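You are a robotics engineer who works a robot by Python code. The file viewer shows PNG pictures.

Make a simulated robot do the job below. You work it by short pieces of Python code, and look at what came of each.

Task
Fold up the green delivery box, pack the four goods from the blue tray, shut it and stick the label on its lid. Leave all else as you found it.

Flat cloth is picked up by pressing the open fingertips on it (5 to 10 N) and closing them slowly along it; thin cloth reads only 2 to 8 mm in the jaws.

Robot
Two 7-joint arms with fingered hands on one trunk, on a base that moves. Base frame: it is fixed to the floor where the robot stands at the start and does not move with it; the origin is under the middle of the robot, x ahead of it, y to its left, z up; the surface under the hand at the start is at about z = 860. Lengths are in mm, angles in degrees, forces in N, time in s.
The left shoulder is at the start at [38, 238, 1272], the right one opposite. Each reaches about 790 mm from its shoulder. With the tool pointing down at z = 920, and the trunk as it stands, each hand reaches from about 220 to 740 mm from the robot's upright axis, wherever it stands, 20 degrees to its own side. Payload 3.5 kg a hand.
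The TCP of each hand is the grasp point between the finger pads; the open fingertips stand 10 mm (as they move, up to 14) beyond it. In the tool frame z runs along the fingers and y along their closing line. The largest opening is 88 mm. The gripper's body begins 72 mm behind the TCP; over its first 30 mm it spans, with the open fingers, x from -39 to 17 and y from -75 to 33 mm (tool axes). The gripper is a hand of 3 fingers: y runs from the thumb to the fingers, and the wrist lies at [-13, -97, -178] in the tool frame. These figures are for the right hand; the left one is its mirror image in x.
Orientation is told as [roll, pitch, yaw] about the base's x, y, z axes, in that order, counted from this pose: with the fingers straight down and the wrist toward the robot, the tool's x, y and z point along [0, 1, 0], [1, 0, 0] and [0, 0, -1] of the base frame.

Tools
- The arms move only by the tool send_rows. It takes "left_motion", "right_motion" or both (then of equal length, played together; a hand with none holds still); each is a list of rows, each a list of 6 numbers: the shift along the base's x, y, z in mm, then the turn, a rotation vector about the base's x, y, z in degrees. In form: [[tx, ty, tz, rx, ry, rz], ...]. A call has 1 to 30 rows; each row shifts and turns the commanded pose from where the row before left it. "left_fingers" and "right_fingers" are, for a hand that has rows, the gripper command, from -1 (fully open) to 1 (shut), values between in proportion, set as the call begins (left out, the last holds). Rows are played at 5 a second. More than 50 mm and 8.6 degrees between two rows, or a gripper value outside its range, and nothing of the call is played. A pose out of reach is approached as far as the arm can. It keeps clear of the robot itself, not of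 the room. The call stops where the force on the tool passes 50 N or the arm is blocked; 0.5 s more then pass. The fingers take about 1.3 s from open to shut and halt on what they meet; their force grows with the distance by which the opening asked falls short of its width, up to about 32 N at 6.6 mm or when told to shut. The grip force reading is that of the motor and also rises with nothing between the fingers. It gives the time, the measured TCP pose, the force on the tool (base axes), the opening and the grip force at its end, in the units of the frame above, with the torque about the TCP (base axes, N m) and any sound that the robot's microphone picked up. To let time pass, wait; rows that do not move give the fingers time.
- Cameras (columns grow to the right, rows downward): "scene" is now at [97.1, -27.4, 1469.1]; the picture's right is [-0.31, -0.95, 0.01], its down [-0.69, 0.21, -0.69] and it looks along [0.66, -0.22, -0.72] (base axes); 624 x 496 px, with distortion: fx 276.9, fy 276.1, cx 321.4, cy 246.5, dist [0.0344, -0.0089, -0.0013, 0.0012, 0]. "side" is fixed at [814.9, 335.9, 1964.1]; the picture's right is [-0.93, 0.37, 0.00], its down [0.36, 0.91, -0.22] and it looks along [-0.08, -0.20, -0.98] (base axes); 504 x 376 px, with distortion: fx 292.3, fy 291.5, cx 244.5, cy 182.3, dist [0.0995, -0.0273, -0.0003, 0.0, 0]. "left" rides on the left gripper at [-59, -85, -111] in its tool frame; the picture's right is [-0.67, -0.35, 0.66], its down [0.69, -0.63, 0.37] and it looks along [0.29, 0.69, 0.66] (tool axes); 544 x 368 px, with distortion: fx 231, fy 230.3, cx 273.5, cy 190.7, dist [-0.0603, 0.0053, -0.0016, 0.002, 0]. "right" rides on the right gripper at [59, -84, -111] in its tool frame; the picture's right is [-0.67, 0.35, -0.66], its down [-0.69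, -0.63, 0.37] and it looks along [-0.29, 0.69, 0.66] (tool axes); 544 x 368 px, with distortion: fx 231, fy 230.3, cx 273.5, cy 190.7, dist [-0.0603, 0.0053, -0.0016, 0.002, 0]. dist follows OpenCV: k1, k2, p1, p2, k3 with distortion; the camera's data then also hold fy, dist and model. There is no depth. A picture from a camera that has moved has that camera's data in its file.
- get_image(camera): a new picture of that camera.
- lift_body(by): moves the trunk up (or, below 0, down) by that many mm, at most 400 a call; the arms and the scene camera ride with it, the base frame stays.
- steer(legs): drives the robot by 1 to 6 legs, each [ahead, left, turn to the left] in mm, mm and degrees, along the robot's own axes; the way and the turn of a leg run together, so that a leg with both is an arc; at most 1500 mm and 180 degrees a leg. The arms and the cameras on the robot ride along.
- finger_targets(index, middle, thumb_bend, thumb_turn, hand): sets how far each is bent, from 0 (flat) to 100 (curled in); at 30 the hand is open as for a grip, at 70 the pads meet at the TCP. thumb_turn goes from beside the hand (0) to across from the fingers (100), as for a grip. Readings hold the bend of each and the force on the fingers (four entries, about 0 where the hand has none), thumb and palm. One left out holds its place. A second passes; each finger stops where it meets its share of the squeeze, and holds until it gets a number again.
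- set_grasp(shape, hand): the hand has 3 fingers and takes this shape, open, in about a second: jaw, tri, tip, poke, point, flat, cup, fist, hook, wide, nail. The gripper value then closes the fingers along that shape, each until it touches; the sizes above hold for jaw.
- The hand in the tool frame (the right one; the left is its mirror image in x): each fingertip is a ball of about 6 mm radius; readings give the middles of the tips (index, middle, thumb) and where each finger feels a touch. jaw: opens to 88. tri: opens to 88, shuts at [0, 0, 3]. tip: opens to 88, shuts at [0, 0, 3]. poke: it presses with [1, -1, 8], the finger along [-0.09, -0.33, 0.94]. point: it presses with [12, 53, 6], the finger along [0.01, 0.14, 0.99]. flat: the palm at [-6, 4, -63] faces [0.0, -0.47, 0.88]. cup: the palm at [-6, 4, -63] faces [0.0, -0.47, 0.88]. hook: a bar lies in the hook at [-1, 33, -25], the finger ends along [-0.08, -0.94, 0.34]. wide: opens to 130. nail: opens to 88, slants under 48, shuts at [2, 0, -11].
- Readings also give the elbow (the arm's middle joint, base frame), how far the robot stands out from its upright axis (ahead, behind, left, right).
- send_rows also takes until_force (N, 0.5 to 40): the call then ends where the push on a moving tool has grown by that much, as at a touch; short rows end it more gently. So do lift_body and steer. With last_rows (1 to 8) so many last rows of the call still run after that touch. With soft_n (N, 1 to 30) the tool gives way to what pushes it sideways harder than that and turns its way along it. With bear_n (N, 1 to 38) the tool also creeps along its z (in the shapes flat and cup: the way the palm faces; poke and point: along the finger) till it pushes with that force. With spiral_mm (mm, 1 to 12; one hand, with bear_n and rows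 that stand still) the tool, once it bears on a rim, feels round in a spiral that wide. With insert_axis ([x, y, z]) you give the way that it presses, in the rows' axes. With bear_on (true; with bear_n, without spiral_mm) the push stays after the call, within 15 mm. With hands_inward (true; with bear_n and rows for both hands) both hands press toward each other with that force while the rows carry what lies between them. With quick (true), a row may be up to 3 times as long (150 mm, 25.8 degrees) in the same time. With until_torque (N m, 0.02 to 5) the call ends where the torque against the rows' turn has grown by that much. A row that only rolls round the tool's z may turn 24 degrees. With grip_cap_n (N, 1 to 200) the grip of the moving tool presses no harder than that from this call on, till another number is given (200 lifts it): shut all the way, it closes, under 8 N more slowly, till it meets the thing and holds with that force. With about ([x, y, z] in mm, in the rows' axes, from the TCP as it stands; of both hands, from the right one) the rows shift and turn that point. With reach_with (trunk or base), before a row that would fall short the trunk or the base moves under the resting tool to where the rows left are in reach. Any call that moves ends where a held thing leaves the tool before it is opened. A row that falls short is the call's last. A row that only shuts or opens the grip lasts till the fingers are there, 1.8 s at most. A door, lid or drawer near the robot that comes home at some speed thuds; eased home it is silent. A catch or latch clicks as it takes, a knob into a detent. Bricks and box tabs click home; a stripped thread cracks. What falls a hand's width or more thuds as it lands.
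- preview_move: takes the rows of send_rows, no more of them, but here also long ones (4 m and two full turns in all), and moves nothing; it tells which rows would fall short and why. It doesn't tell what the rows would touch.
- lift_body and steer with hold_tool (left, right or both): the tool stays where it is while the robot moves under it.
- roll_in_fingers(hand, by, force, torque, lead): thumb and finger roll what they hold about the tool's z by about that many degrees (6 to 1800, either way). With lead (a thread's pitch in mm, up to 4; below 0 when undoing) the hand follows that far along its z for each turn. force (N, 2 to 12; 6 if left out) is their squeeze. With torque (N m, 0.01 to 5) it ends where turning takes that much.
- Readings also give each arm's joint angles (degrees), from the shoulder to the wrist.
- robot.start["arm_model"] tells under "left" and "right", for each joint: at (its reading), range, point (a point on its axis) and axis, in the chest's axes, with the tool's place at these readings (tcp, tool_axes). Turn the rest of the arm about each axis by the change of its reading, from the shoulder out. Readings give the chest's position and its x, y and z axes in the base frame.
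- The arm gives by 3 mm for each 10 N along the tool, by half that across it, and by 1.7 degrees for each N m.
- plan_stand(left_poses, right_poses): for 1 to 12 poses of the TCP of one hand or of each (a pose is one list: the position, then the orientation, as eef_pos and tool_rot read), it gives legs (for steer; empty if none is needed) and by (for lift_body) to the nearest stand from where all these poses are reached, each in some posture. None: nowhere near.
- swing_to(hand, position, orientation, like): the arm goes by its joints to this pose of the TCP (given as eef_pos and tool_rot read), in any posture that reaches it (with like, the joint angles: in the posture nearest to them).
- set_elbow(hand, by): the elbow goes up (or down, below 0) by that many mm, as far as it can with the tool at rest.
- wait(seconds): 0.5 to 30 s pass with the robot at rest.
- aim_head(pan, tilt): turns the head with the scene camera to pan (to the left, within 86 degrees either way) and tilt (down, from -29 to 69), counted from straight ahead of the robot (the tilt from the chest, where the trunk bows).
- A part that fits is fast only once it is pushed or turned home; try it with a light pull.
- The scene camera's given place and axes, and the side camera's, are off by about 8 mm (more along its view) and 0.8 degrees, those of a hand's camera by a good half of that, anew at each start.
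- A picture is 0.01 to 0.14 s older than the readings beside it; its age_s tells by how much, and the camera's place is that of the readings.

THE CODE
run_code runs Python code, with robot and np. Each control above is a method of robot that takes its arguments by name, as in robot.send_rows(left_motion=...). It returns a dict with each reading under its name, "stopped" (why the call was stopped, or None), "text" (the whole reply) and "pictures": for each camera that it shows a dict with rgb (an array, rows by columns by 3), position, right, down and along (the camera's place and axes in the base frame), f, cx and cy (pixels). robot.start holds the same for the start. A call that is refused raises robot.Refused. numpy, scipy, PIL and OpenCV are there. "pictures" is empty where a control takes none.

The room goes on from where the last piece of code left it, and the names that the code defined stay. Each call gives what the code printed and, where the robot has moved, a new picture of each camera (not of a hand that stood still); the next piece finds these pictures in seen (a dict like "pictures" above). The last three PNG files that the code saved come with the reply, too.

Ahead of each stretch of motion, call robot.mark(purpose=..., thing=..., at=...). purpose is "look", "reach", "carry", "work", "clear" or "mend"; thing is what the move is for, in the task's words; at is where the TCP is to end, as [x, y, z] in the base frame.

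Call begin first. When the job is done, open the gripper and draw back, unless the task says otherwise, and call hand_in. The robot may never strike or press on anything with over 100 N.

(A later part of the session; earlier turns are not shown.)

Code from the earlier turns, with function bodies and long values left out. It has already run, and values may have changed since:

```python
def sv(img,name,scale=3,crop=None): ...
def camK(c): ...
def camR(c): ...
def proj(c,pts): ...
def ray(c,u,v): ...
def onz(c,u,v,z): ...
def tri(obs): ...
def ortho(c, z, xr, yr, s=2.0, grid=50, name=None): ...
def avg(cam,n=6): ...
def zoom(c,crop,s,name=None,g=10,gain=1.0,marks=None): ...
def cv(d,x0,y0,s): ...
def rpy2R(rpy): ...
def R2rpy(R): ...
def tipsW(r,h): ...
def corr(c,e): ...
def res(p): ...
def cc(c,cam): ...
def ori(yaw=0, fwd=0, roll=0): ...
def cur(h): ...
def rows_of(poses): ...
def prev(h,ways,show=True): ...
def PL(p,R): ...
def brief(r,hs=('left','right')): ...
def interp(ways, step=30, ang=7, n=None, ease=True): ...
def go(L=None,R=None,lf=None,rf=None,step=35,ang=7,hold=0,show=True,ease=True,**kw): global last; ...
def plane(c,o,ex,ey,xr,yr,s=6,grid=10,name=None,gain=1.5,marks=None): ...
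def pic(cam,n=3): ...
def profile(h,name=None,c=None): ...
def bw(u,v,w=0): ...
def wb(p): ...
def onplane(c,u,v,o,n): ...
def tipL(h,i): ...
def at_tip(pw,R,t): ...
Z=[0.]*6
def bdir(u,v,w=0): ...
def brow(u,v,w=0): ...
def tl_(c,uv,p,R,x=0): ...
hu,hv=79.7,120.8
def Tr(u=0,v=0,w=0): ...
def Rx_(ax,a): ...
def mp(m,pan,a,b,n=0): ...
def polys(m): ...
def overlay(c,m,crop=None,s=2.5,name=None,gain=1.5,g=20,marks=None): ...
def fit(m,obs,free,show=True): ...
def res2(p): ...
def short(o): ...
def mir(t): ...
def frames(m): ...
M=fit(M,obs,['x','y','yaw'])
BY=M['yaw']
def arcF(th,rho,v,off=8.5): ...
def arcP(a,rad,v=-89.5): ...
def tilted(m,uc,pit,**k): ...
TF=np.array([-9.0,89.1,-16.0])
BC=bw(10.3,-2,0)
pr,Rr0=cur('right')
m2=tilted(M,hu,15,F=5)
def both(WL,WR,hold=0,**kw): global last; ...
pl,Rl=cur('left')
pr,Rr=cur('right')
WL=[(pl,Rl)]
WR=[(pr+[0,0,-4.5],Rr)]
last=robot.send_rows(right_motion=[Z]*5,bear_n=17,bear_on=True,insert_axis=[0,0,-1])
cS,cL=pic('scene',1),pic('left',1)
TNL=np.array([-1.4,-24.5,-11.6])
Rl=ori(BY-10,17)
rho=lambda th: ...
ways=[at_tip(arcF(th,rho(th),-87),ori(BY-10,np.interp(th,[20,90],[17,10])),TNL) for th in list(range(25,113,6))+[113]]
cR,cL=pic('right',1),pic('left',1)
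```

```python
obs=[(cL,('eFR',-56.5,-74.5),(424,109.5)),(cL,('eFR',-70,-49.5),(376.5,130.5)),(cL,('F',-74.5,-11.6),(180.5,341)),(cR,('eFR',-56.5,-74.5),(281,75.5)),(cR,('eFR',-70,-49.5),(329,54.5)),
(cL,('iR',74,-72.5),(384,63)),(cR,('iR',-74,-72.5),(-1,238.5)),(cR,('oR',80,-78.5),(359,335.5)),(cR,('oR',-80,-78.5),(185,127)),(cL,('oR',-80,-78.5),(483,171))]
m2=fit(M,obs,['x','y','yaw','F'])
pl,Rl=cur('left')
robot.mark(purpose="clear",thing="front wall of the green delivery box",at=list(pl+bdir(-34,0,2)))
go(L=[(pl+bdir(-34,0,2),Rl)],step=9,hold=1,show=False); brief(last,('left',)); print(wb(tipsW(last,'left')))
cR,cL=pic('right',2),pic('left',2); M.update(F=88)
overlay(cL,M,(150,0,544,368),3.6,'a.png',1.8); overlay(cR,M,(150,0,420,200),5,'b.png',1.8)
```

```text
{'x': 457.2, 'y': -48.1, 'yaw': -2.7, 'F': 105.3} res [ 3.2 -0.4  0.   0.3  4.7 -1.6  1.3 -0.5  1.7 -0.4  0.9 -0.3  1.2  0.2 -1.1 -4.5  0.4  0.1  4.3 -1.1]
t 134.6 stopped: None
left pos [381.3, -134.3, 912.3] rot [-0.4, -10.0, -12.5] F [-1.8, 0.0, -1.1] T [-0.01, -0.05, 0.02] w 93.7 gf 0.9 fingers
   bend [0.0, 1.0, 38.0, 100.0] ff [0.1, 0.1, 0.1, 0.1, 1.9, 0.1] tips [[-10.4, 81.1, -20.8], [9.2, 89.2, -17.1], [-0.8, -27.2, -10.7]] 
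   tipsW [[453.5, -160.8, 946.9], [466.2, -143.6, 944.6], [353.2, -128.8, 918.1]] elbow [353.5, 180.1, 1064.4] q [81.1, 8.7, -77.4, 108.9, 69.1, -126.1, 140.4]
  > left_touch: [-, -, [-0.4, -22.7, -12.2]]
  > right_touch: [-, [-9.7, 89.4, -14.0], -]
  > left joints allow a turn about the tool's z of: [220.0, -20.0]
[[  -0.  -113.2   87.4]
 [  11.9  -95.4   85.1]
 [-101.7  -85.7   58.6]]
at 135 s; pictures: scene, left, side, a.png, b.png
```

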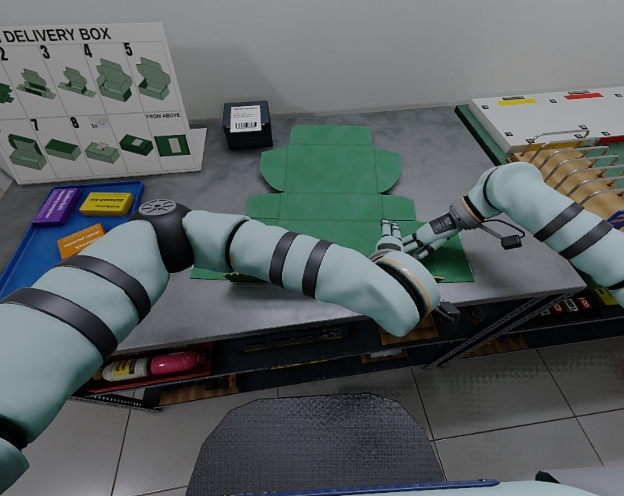

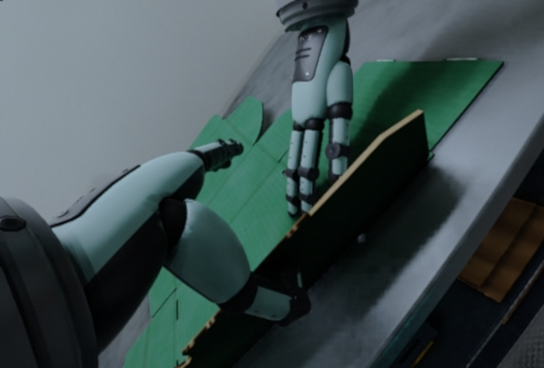

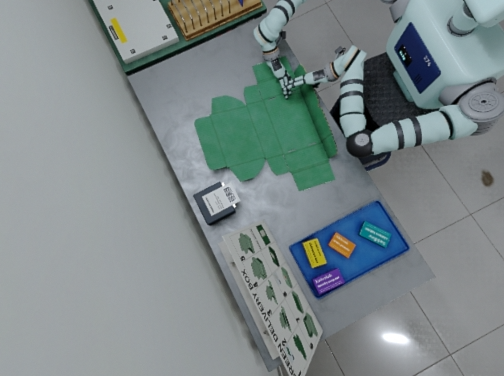

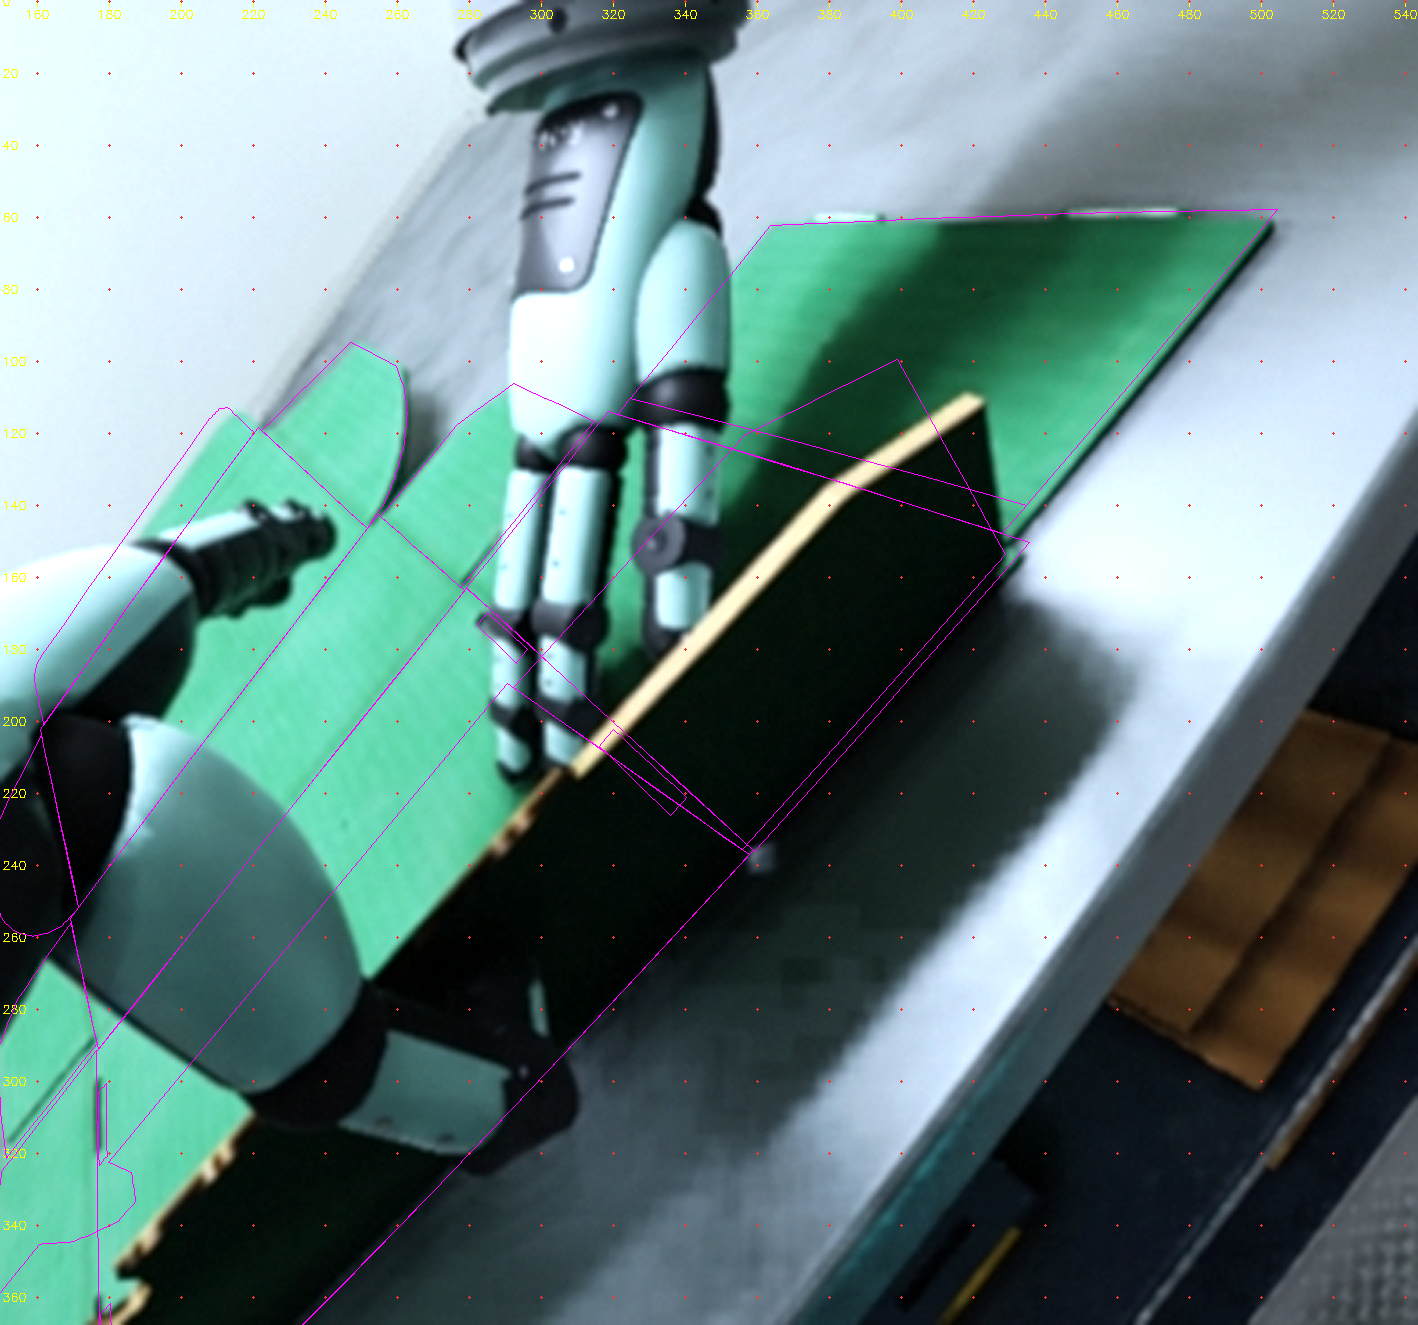

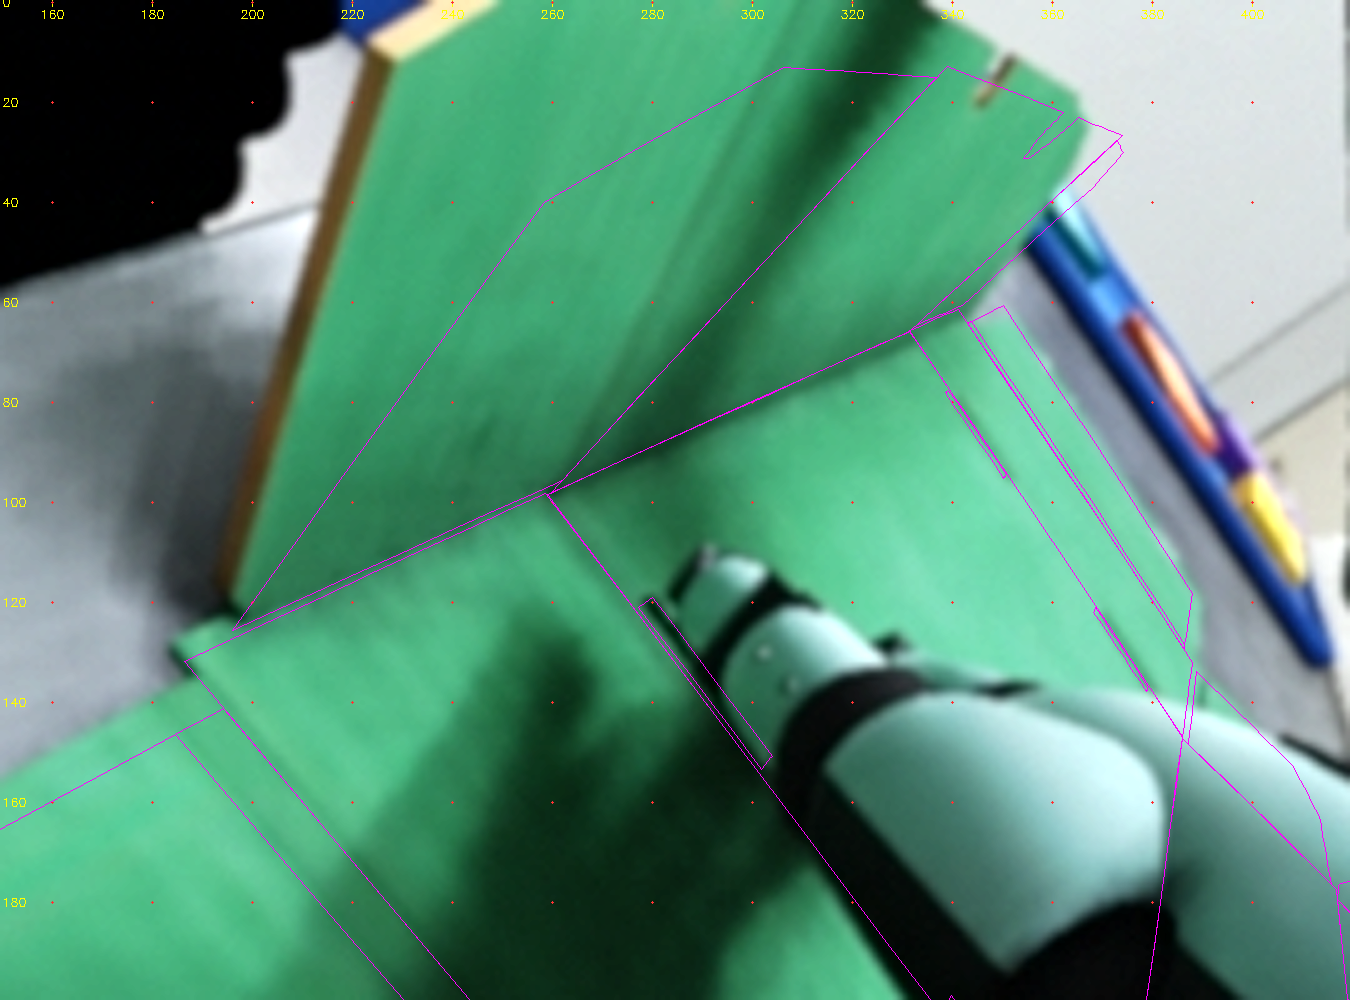

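```python
robot.mark(purpose="clear",thing="front wall of the green delivery box",at=list(at_tip(arcF(52,59,-86),ori(BY-10,10),TNL)[0]))
go(L=[at_tip(arcF(65,57,-86),ori(BY-10,10),TNL),at_tip(arcF(52,60,-86),ori(BY-10,10),TNL)],step=9,hold=1,show=False); brief(last,('left',)); print(wb(tipsW(last,'left')))
cL=pic('left',2); M.update(F=57)
overlay(cL,M,(150,0,544,368),3.6,'a.png',1.8)
```

```text
t 135.9 stopped: None
left pos [356.6, -131.7, 897.2] rot [0.1, -9.8, -12.5] F [0.1, 0.6, 0.3] T [-0.03, -0.03, -0.01] w 92.5 gf 0.1 fingers
   bend [0.0, 1.0, 38.0, 100.0] ff [0.1, 0.1, 0.0, 0.1, 0.1, 0.0] tips [[-10.4, 81.1, -20.8], [9.2, 89.2, -17.1], [-0.7, -26.7, -11.3]] 
   tipsW [[428.9, -158.4, 931.5], [441.6, -141.1, 929.2], [328.9, -126.3, 903.8]] elbow [348.2, 173.1, 1047.5] q [79.2, 7.0, -80.1, 111.1, 70.1, -131.0, 146.0]
  > right_touch: [-, [-8.9, 88.0, -12.3], -]
  > left joints allow a turn about the tool's z of: [220.0, -10.0]
[[ -24.7 -111.9   72. ]
 [ -12.8  -94.1   69.7]
 [-126.1  -84.3   44.3]]
at 136 s; pictures: scene, left, side, a.png
```

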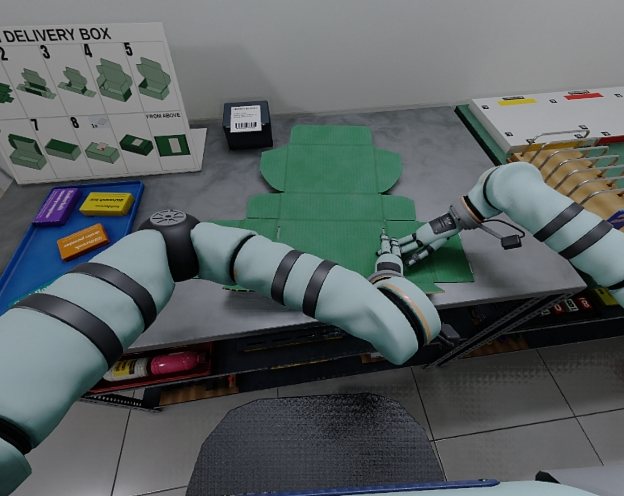

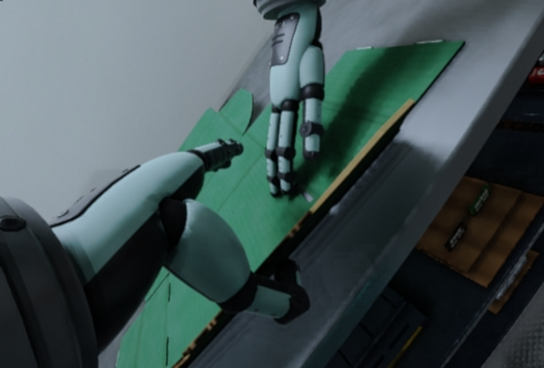

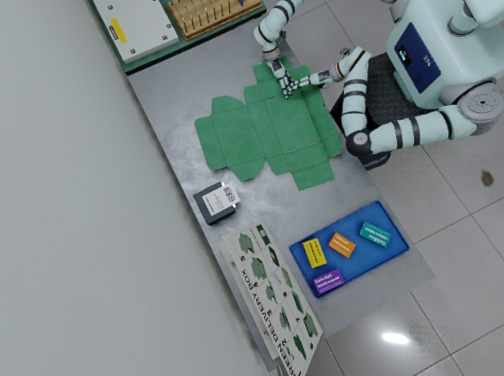

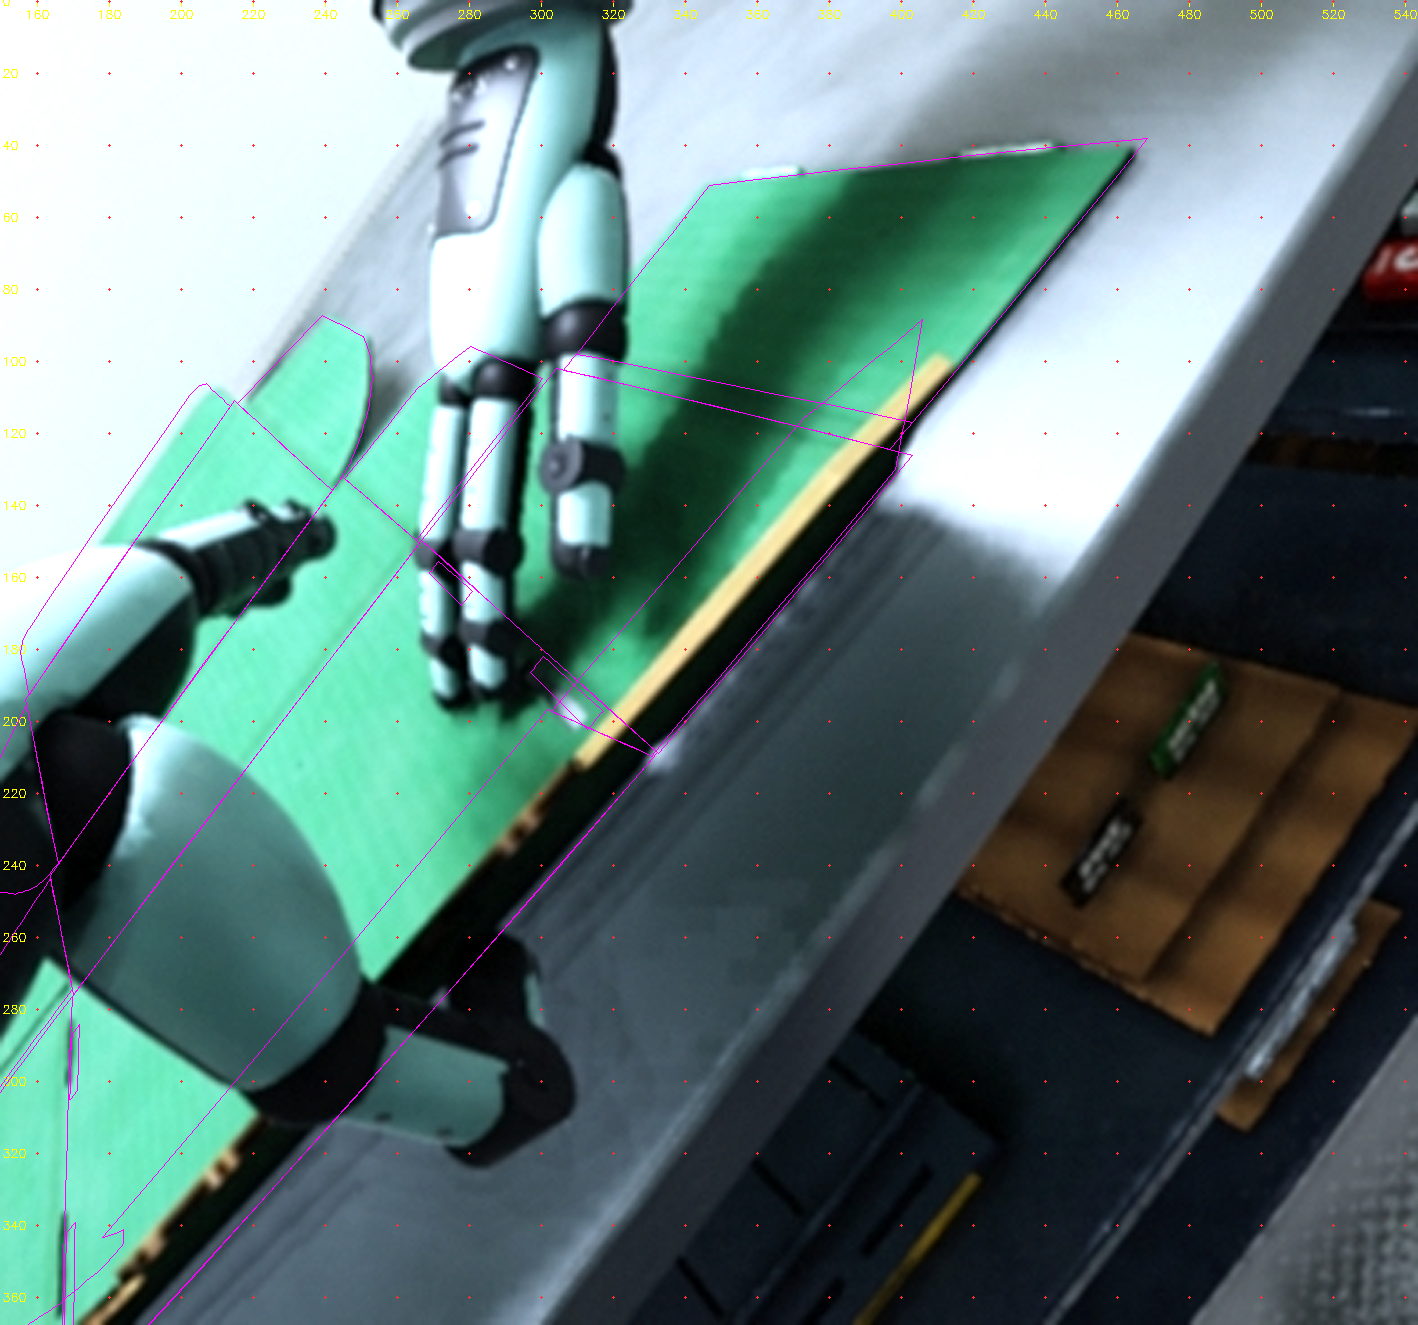

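```python
M.update(F=51,x=457.5,y=-48); BC=np.array([M['x'],M['y'],859.5])
TIL=np.array([-10.4,81.1,-20.8])
def arcB(th,r,v,off=9): t=np.radians(th); return bw(hu+r*np.cos(t)+off*np.sin(t),v,2.7+r*np.sin(t)-off*np.cos(t))
def poseB(th):
    return at_tip(arcB(th,np.interp(th,[110,170],[160,150]),np.interp(th,[12,25,45],[160,148,140]),np.interp(th,[12,40],[14,9])),
                  ori(BY+np.interp(th,[12,50,85],[-60,-65,-88]),np.interp(th,[12,40,100,140],[-3,10,10,0])),TIL)
pl,Rl=cur('left')
wl=[(pl+bdir(-13,0,2),Rl),(pl+bdir(-16,5,40),Rl),at_tip(bw(70,110,110),ori(BY-35,3),TIL),at_tip(bw(222,205,45),ori(BY-60,-3),TIL),at_tip(bw(228,193,21),ori(BY-60,-3),TIL)]
print(short(prev('left',wl+[poseB(t) for t in (12,25,40,55,70,90,110,132,150,170)],False)))
robot.mark(purpose="reach",thing="left wing of the green delivery box's lid",at=list(wl[-1][0]))
pr,Rr=cur('right'); Rr2=ori(BY+92,0)
go(L=wl[:2],step=14,show=False)
go(L=wl[2:],R=[(pr+[0,0,12],Rr),at_tip(bw(-38,-68,18),Rr2,TF),at_tip(bw(-38,-68,11),Rr2,TF)],show=False)
last=robot.send_rows(right_motion=[Z]*5,bear_n=19,bear_on=True,insert_axis=[0,0,-1])
brief(last); print(wb(tipsW(last,'left'))); print(wb(tipsW(last,'right')))
cS,cL=pic('scene',1),pic('left',1)
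overlay(cL,M,(100,0,544,368),3.2,'a.png',1.8); overlay(cS,M,(160,110,500,350),4.5,'c.png')
```

```text
every row is in reach
t 143.7 stopped: None
left pos [663.8, 212.6, 862.6] rot [0.1, 3.2, -62.5] F [0.0, -0.3, -0.3] T [0.02, -0.01, -0.02] w 92.5 gf 0.0 fingers
   bend [0.0, 1.0, 38.0, 100.0] ff [0.0, 0.0, 0.0, 0.0, 0.0, 0.0] tips [[-10.4, 81.1, -20.8], [9.2, 89.2, -17.1], [-0.7, -26.7, -11.3]] 
   tipsW [[692.5, 134.9, 878.8], [713.5, 137.0, 874.7], [651.1, 235.4, 875.4]] elbow [346.6, 328.4, 1081.0] q [73.7, 35.9, -50.2, 36.7, 118.5, -77.0, -36.6]
right pos [407.6, -204.8, 846.7] rot [-0.2, 0.1, 89.6] F [-0.8, -2.3, 17.3] T [1.62, -0.17, 0.06] w 0.4 gf 0.1 flat
   bend [0.0, 0.0, 70.0, 0.0] ff [1.6, 15.5, 0.0, 0.1, 0.0, 0.0] tips [[10.1, 80.8, -21.1], [-9.3, 90.6, -19.5], [33.9, 48.0, -40.7]] 
   tipsW [[398.0, -123.9, 867.6], [417.5, -114.2, 866.1], [373.9, -156.5, 887.2]] elbow [193.8, -482.4, 1020.8] q [33.7, 60.9, -32.6, 111.0, 115.4, -81.2, -27.0]
  > left_mean force: [-0.08, -0.03, -0.13]
  > right_mean force: [-1.12, -3.48, 14.41]
  > right_touch: [[10.0, 81.2, -15.4], [-9.8, 91.2, -16.3], -]
  > right joints allow a turn about the tool's z of: [150.0, -220.0]
[[226.6 193.2  19.3]
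 [247.5 196.2  15.2]
 [180.8 291.7  15.9]]
[[ -56.1  -78.5    8.1]
 [ -37.   -68.     6.6]
 [ -78.7 -112.1   27.7]]
at 144 s; pictures: scene, right, left, side, a.png, c.png
```

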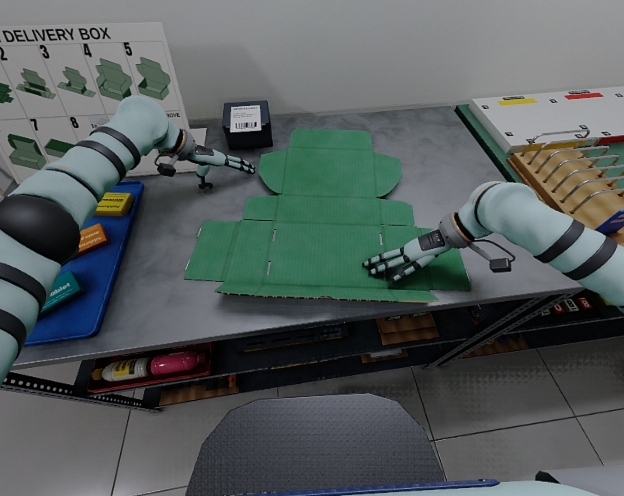

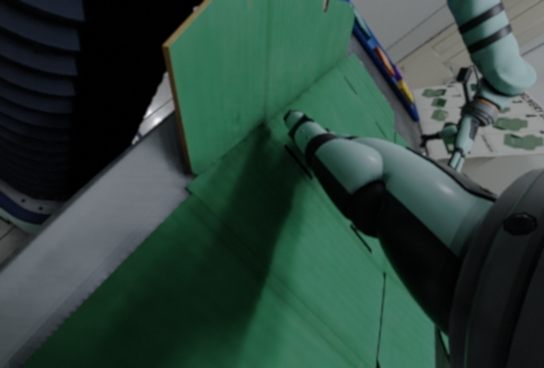

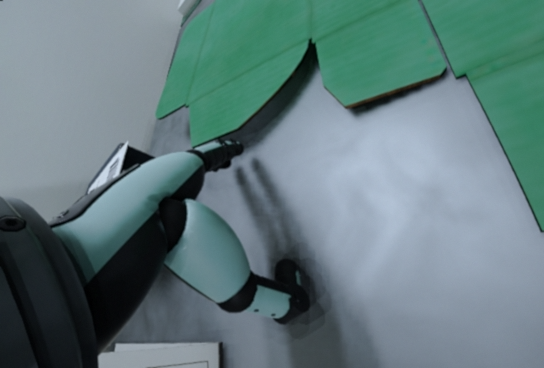

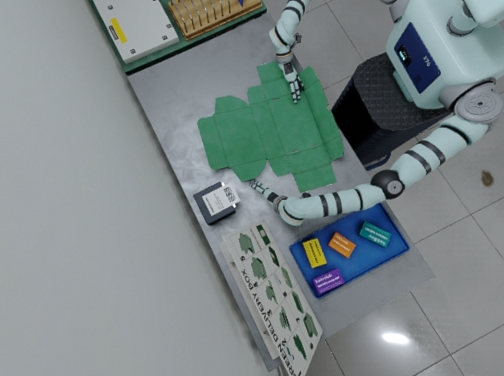

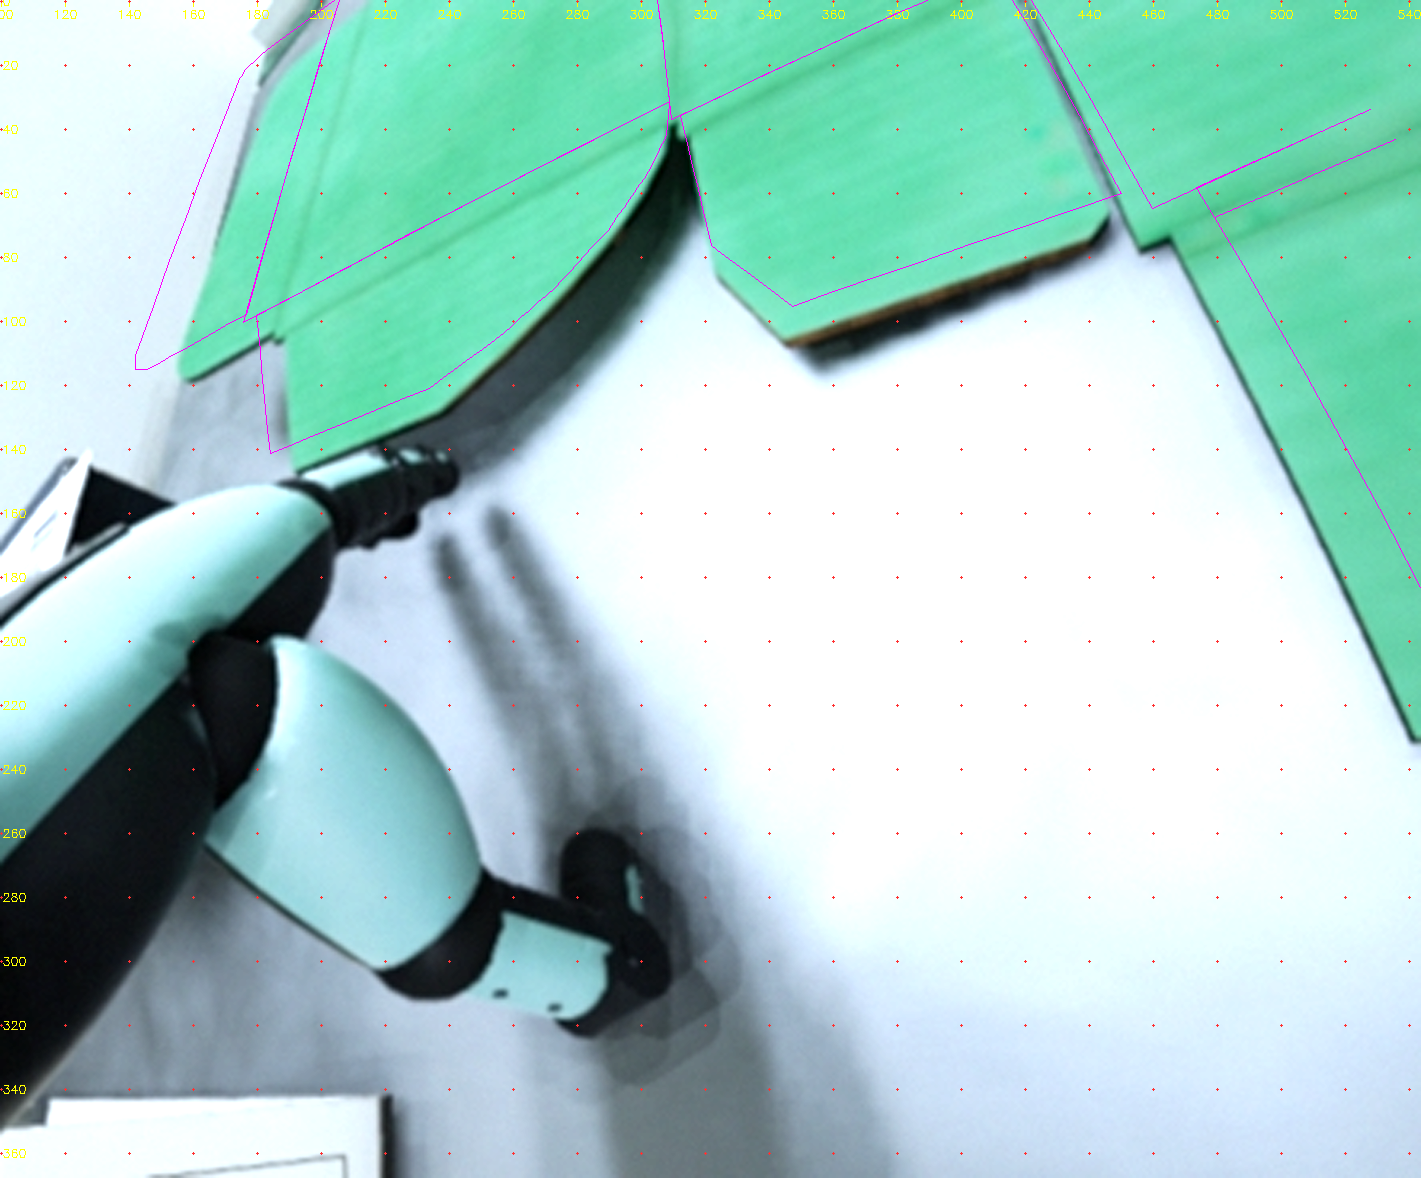

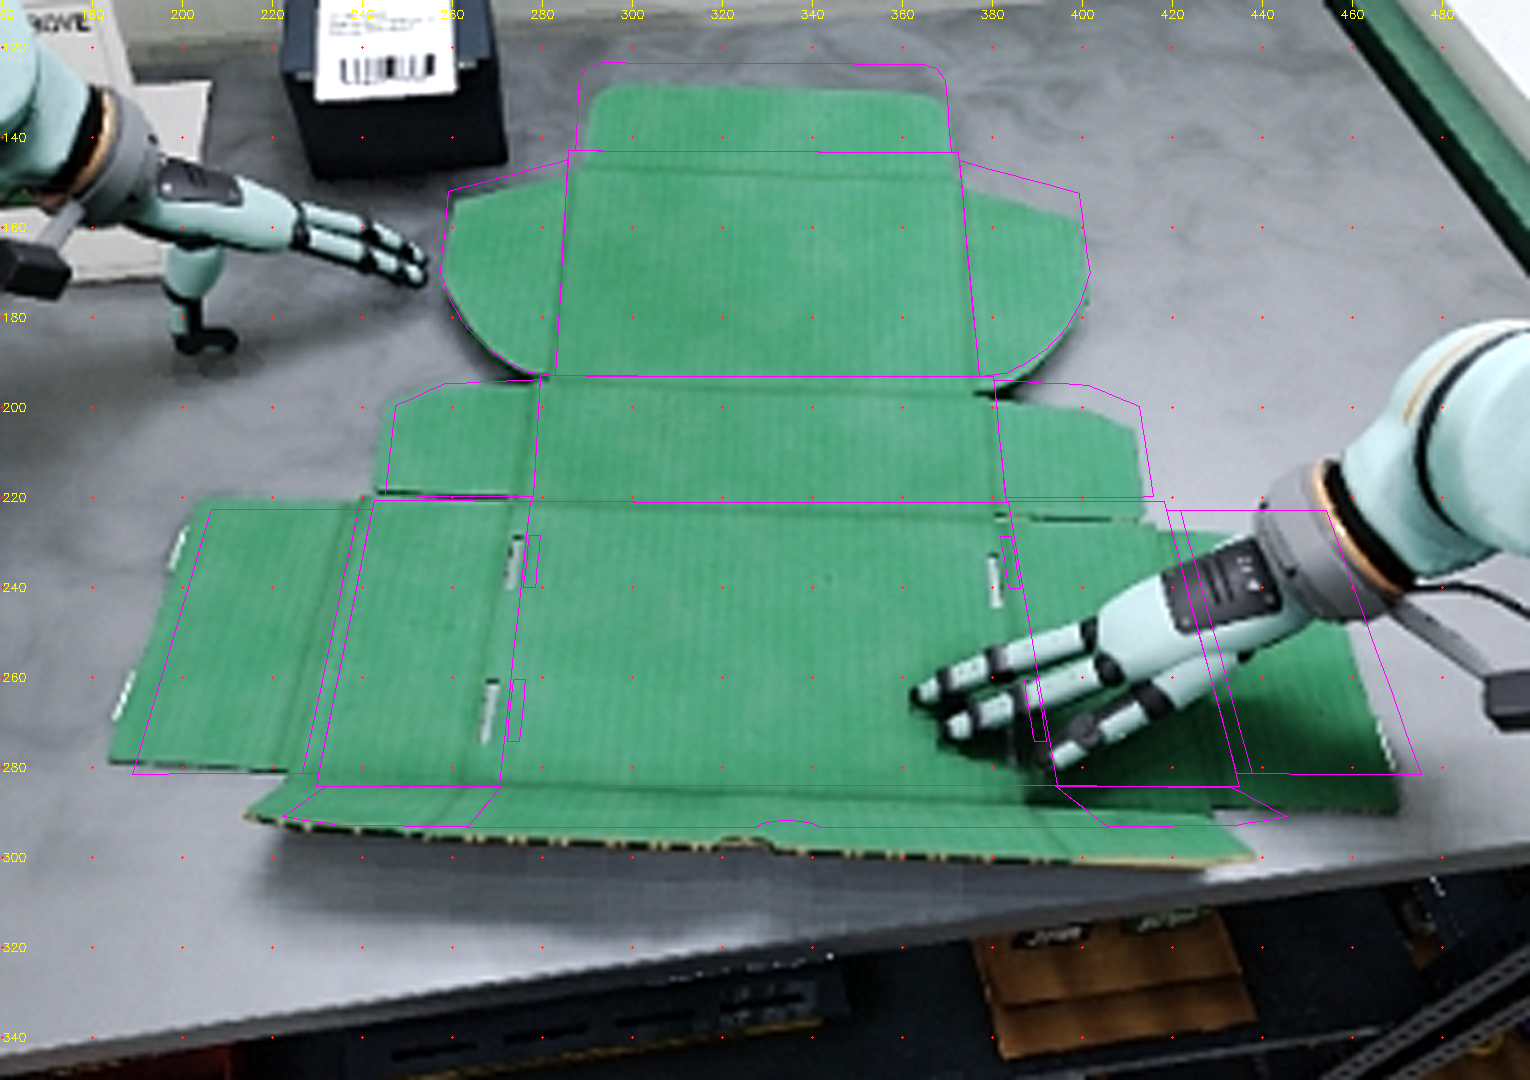

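```python
def zp(x0,y0,s): return lambda X,Y:(x0+X/s-.5,y0+Y/s-.5)
a=zp(160,110,4.5); b=zp(100,0,3.2)
obs=[(cS,('base',42,117),a(514,563)),(cS,('base',-42,117),a(489,713)),(cS,('base',42,-117),a(995,580)),(cS,('iL',-74,72.5),a(108,761)),(cS,('iR',-74,-72.5),a(1398,810)),(cS,('iL',74,72.5),a(200,501)),
(cS,('eFL',-56.5,74.5),a(243,815)),(cS,('eFR',-56.5,-74.5),a(1254,855)),(cS,('wL',122.5,66),a(453,201)),(cS,('wR',122.5,-66),a(1076,218)),(cS,('lid',152.5,-112),a(955,179)),(cS,('lid',152.5,112),a(575,170)),
(cL,('wL',122.5,66),b(297,470)),(cL,('wL',67,66),b(441,410)),(cL,('eBL',56.5,74.5),b(784,341)),(cL,('oL',80,78.5),b(1141,249)),(cL,('iL',74,72.5),b(1412,738)),(cL,('lid',152.5,112),b(276,339))]
M=fit(M,obs,['x','y','yaw','F','B','lid']); BC=np.array([M['x'],M['y'],859.5]); BY=M['yaw']
print(wb(mp(M,'wL',85,66)),wb(tipsW(last,'left')),wb(tipsW(last,'right')))
```

```text
{'x': 452.8, 'y': -37.7, 'yaw': -5.0, 'F': 48.5, 'B': 8.8, 'lid': -0.6} res [ 0.2 -0.3  0.2 -0.6  0.3 -0.4 -0.4 -0.1  0.9 -0.1  0.3 -0.5  0.6  0.1  0.5 -0.1  0.7  0.4  0.9  0.8  1.4  0.1  0.2 -0.5 -0.4  0.5  0.2  0.5  0.  -0.4  0.8
 -0.8 -0.2  1.4 -0.4  0.1]
[238.3 178.   27. ] [[223.8 192.8  19.3]
 [244.6 196.6  15.2]
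 [173.9 289.2  15.9]] [[ -47.1  -90.6    8.1]
 [ -28.6  -79.3    6.6]
 [ -68.3 -125.2   27.7]]
at 144 s; pictures: none, as the robot has not moved
```

```python
Rl=ori(BY-60,-4)
ways=[at_tip(bw(226,186,14),Rl,TIL),at_tip(bw(232,170,14),Rl,TIL)]+[poseB(t) for t in list(range(12,60,4))]
robot.mark(purpose="work",thing="fold up the back wall of the green delivery box",at=list(poseB(130)[0]))
go(L=ways,step=11,show=False); brief(last); print(wb(tipsW(last,'left')))
cS,cL=pic('scene',1),pic('left',1); m2=dict(M,B=50,lid=9,wL=8)
overlay(cL,m2,(100,0,544,368),3.2,'a.png',1.8); overlay(cS,m2,(160,70,500,350),4,'c.png')
```

```text
t 147.4 stopped: None
left pos [629.9, 162.1, 954.9] rot [0.2, -10.2, -73.9] F [0.2, -0.2, -0.6] T [-0.02, -0.04, 0.01] w 91.9 gf 0.0 fingers
   bend [0.0, 0.0, 38.0, 100.0] ff [0.0, 0.0, 0.0, 0.1, 0.0, 0.0] tips [[-8.8, 81.2, -20.7], [8.9, 88.1, -16.2], [-0.7, -25.1, -11.2]] 
   tipsW [[642.5, 86.4, 989.6], [661.6, 84.0, 986.5], [621.8, 187.5, 961.5]] elbow [333.9, 372.9, 1084.0] q [70.0, 44.1, -41.4, 60.0, 127.5, -81.8, -32.4]
right pos [407.8, -203.3, 849.1] rot [-0.3, -0.3, 89.0] F [1.7, -4.5, 19.6] T [1.8, -0.19, -0.26] w 0.4 gf 0.1 flat
   bend [0.0, 0.0, 70.0, 0.0] ff [0.0, 19.8, 0.0, 0.1, 0.0, 0.0] tips [[9.8, 81.1, -20.8], [-8.3, 89.5, -16.8], [33.9, 48.0, -40.7]] 
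   tipsW [[399.3, -122.1, 870.3], [417.6, -114.0, 866.4], [374.5, -154.9, 889.9]] elbow [188.7, -480.3, 1020.7] q [33.4, 61.1, -32.2, 111.2, 115.3, -80.6, -26.8]
  > right_touch: [-, [-9.4, 90.6, -14.0], -]
  > left joints allow a turn about the tool's z of: [30.0, -180.0]
[[178.2 140.1 130.1]
 [197.5 139.4 127. ]
 [148.8 239.  102. ]]
at 147 s; pictures: scene, left, side, a.png, c.png
```

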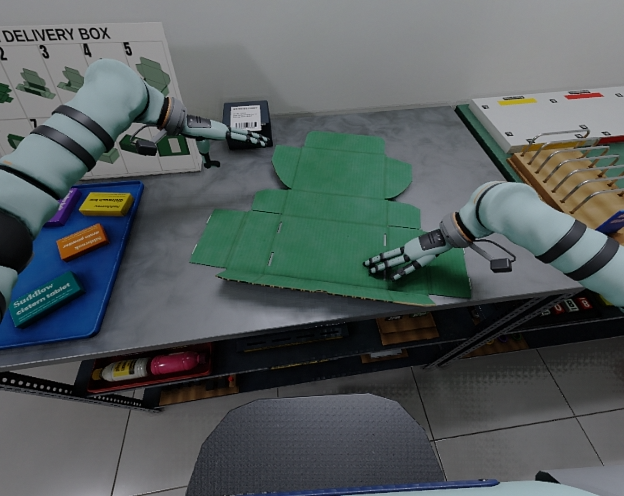

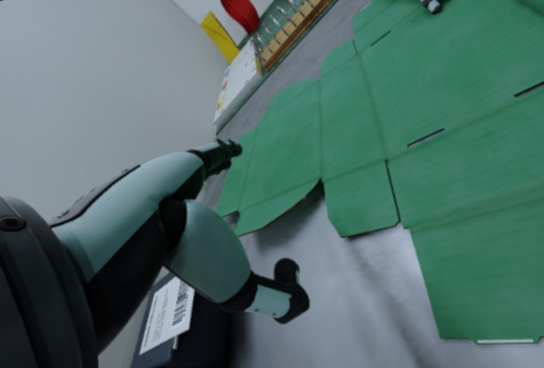

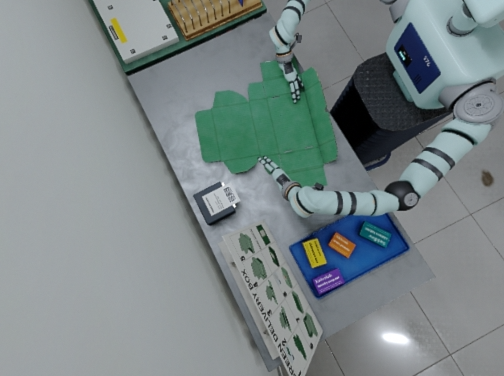

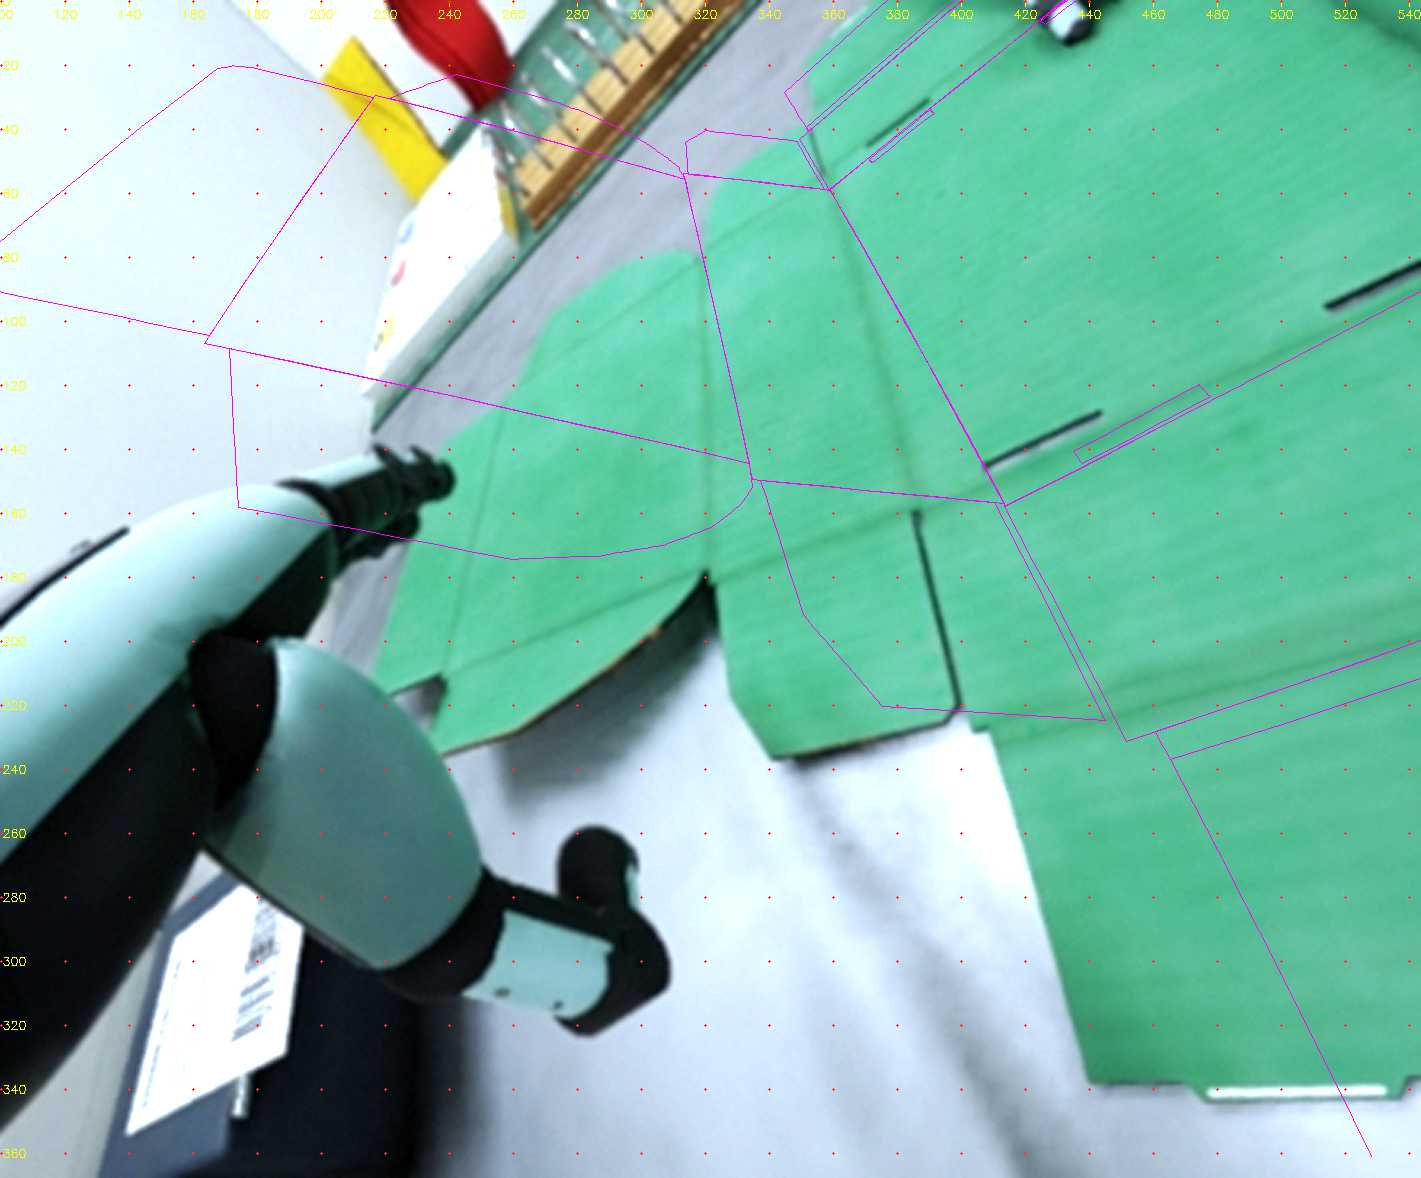

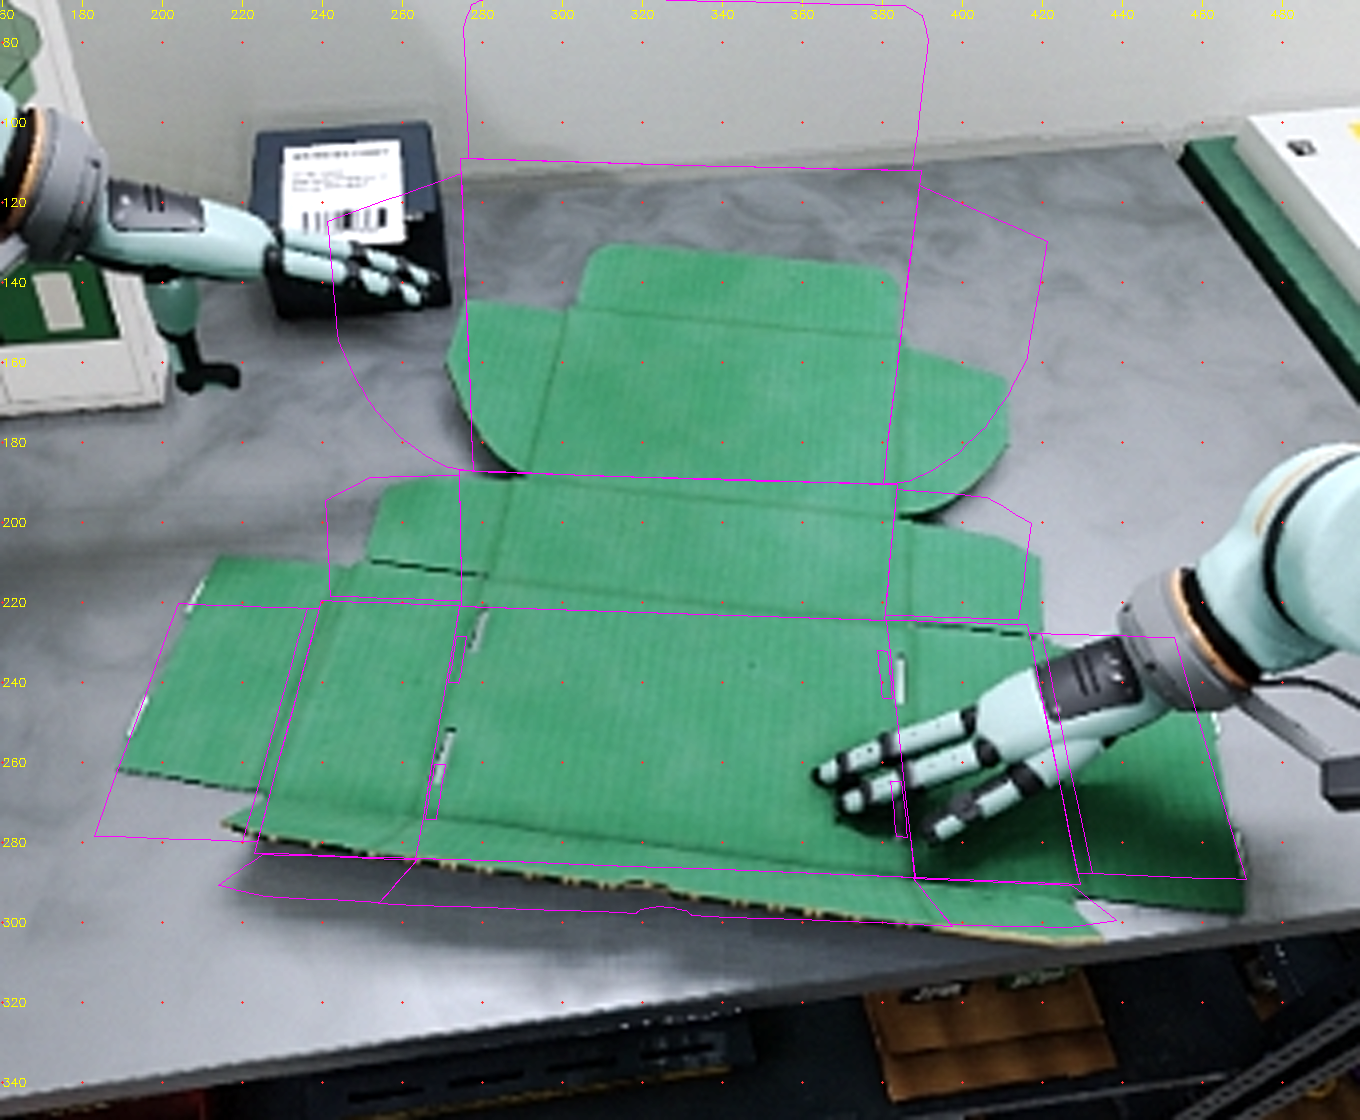

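```python
a=zp(160,70,4); b=zp(100,0,3.2)
obs=[(cS,('base',42,117),a(480,629)),(cS,('base',-42,117),a(444,757)),(cS,('base',42,-117),a(900,680)),(cS,('iL',-74,72.5),a(117,768)),(cS,('iR',-74,-72.5),a(1243,912)),(cS,('iL',74,72.5),a(219,555)),
(cS,('eFL',-56.5,74.5),a(221,822)),(cS,('eFR',-56.5,-74.5),a(1106,940)),(cS,('wL',122.5,66),a(467,298)),(cS,('wR',122.5,-66),a(1008,379)),(cS,('lid',152.5,-112),a(904,338)),(cS,('lid',152.5,112),a(574,309)),
(cL,('wL',67,66),b(521,728)),(cL,('eBL',56.5,74.5),b(772,756)),(cL,('oL',80,78.5),b(973,730)),(cL,('iL',74,72.5),b(1090,1082)),(cL,('lid',152.5,112),b(443,676))]
M=fit(M,obs,['x','y','yaw','F','B','lid']); BC=np.array([M['x'],M['y'],859.5]); BY=M['yaw']
print(wb(mp(M,'wL',95,66)),wb(tipsW(last,'left')),wb(tipsW(last,'right')))
def poseB(th):
    return at_tip(arcB(th,np.interp(th,[30,60,110,170],[168,160,160,150]),np.interp(th,[10,18,30,45],[164,160,146,140]),np.interp(th,[10,18,35],[16,14,9])),
                  ori(BY+np.interp(th,[12,45,85],[-48,-52,-88]),np.interp(th,[10,14,24,100,140],[-3,3,15,12,0])),TIL)
print(short(prev('left',[at_tip(bw(236,190,14),ori(BY-48,-3),TIL)]+[poseB(t) for t in (10,18,25,40,55,70,90,110,132,150,170)],False)))
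```

```text
{'x': 461.7, 'y': -44.2, 'yaw': -10.8, 'F': 49.3, 'B': 9.9, 'lid': -6.2} res [ 0.3  0.2  0.3 -0.3  0.8 -0.3  0.1  0.3  1.8  1.   0.6  0.   0.7  0.2 -0.4 -0.2 -0.2  7.1  0.8 -0.2  0.9 -0.3 -0.5 -0.8 10.8 10.5 -1.4 -0.9  1.   0.5 -0.4
  1.  -0.2 -0.2]
[248.7 178.   22.5] [[153.1 162.3 130.1]
 [172.3 163.5 127. ]
 [113.7 257.7 102. ]] [[ -46.6  -88.3   10.8]
 [ -30.1  -76.9    6.9]
 [ -64.7 -125.2   30.4]]
left hand would fall short: row 1, 2, 3 (row 1: the arm is stretched; short by 17.0 mm and 3.0 degrees; another posture of the arm reaches the last pose; with reach_with the robot looks for a place from which the rows are in reach)
at 147 s; pictures: scene, side
```

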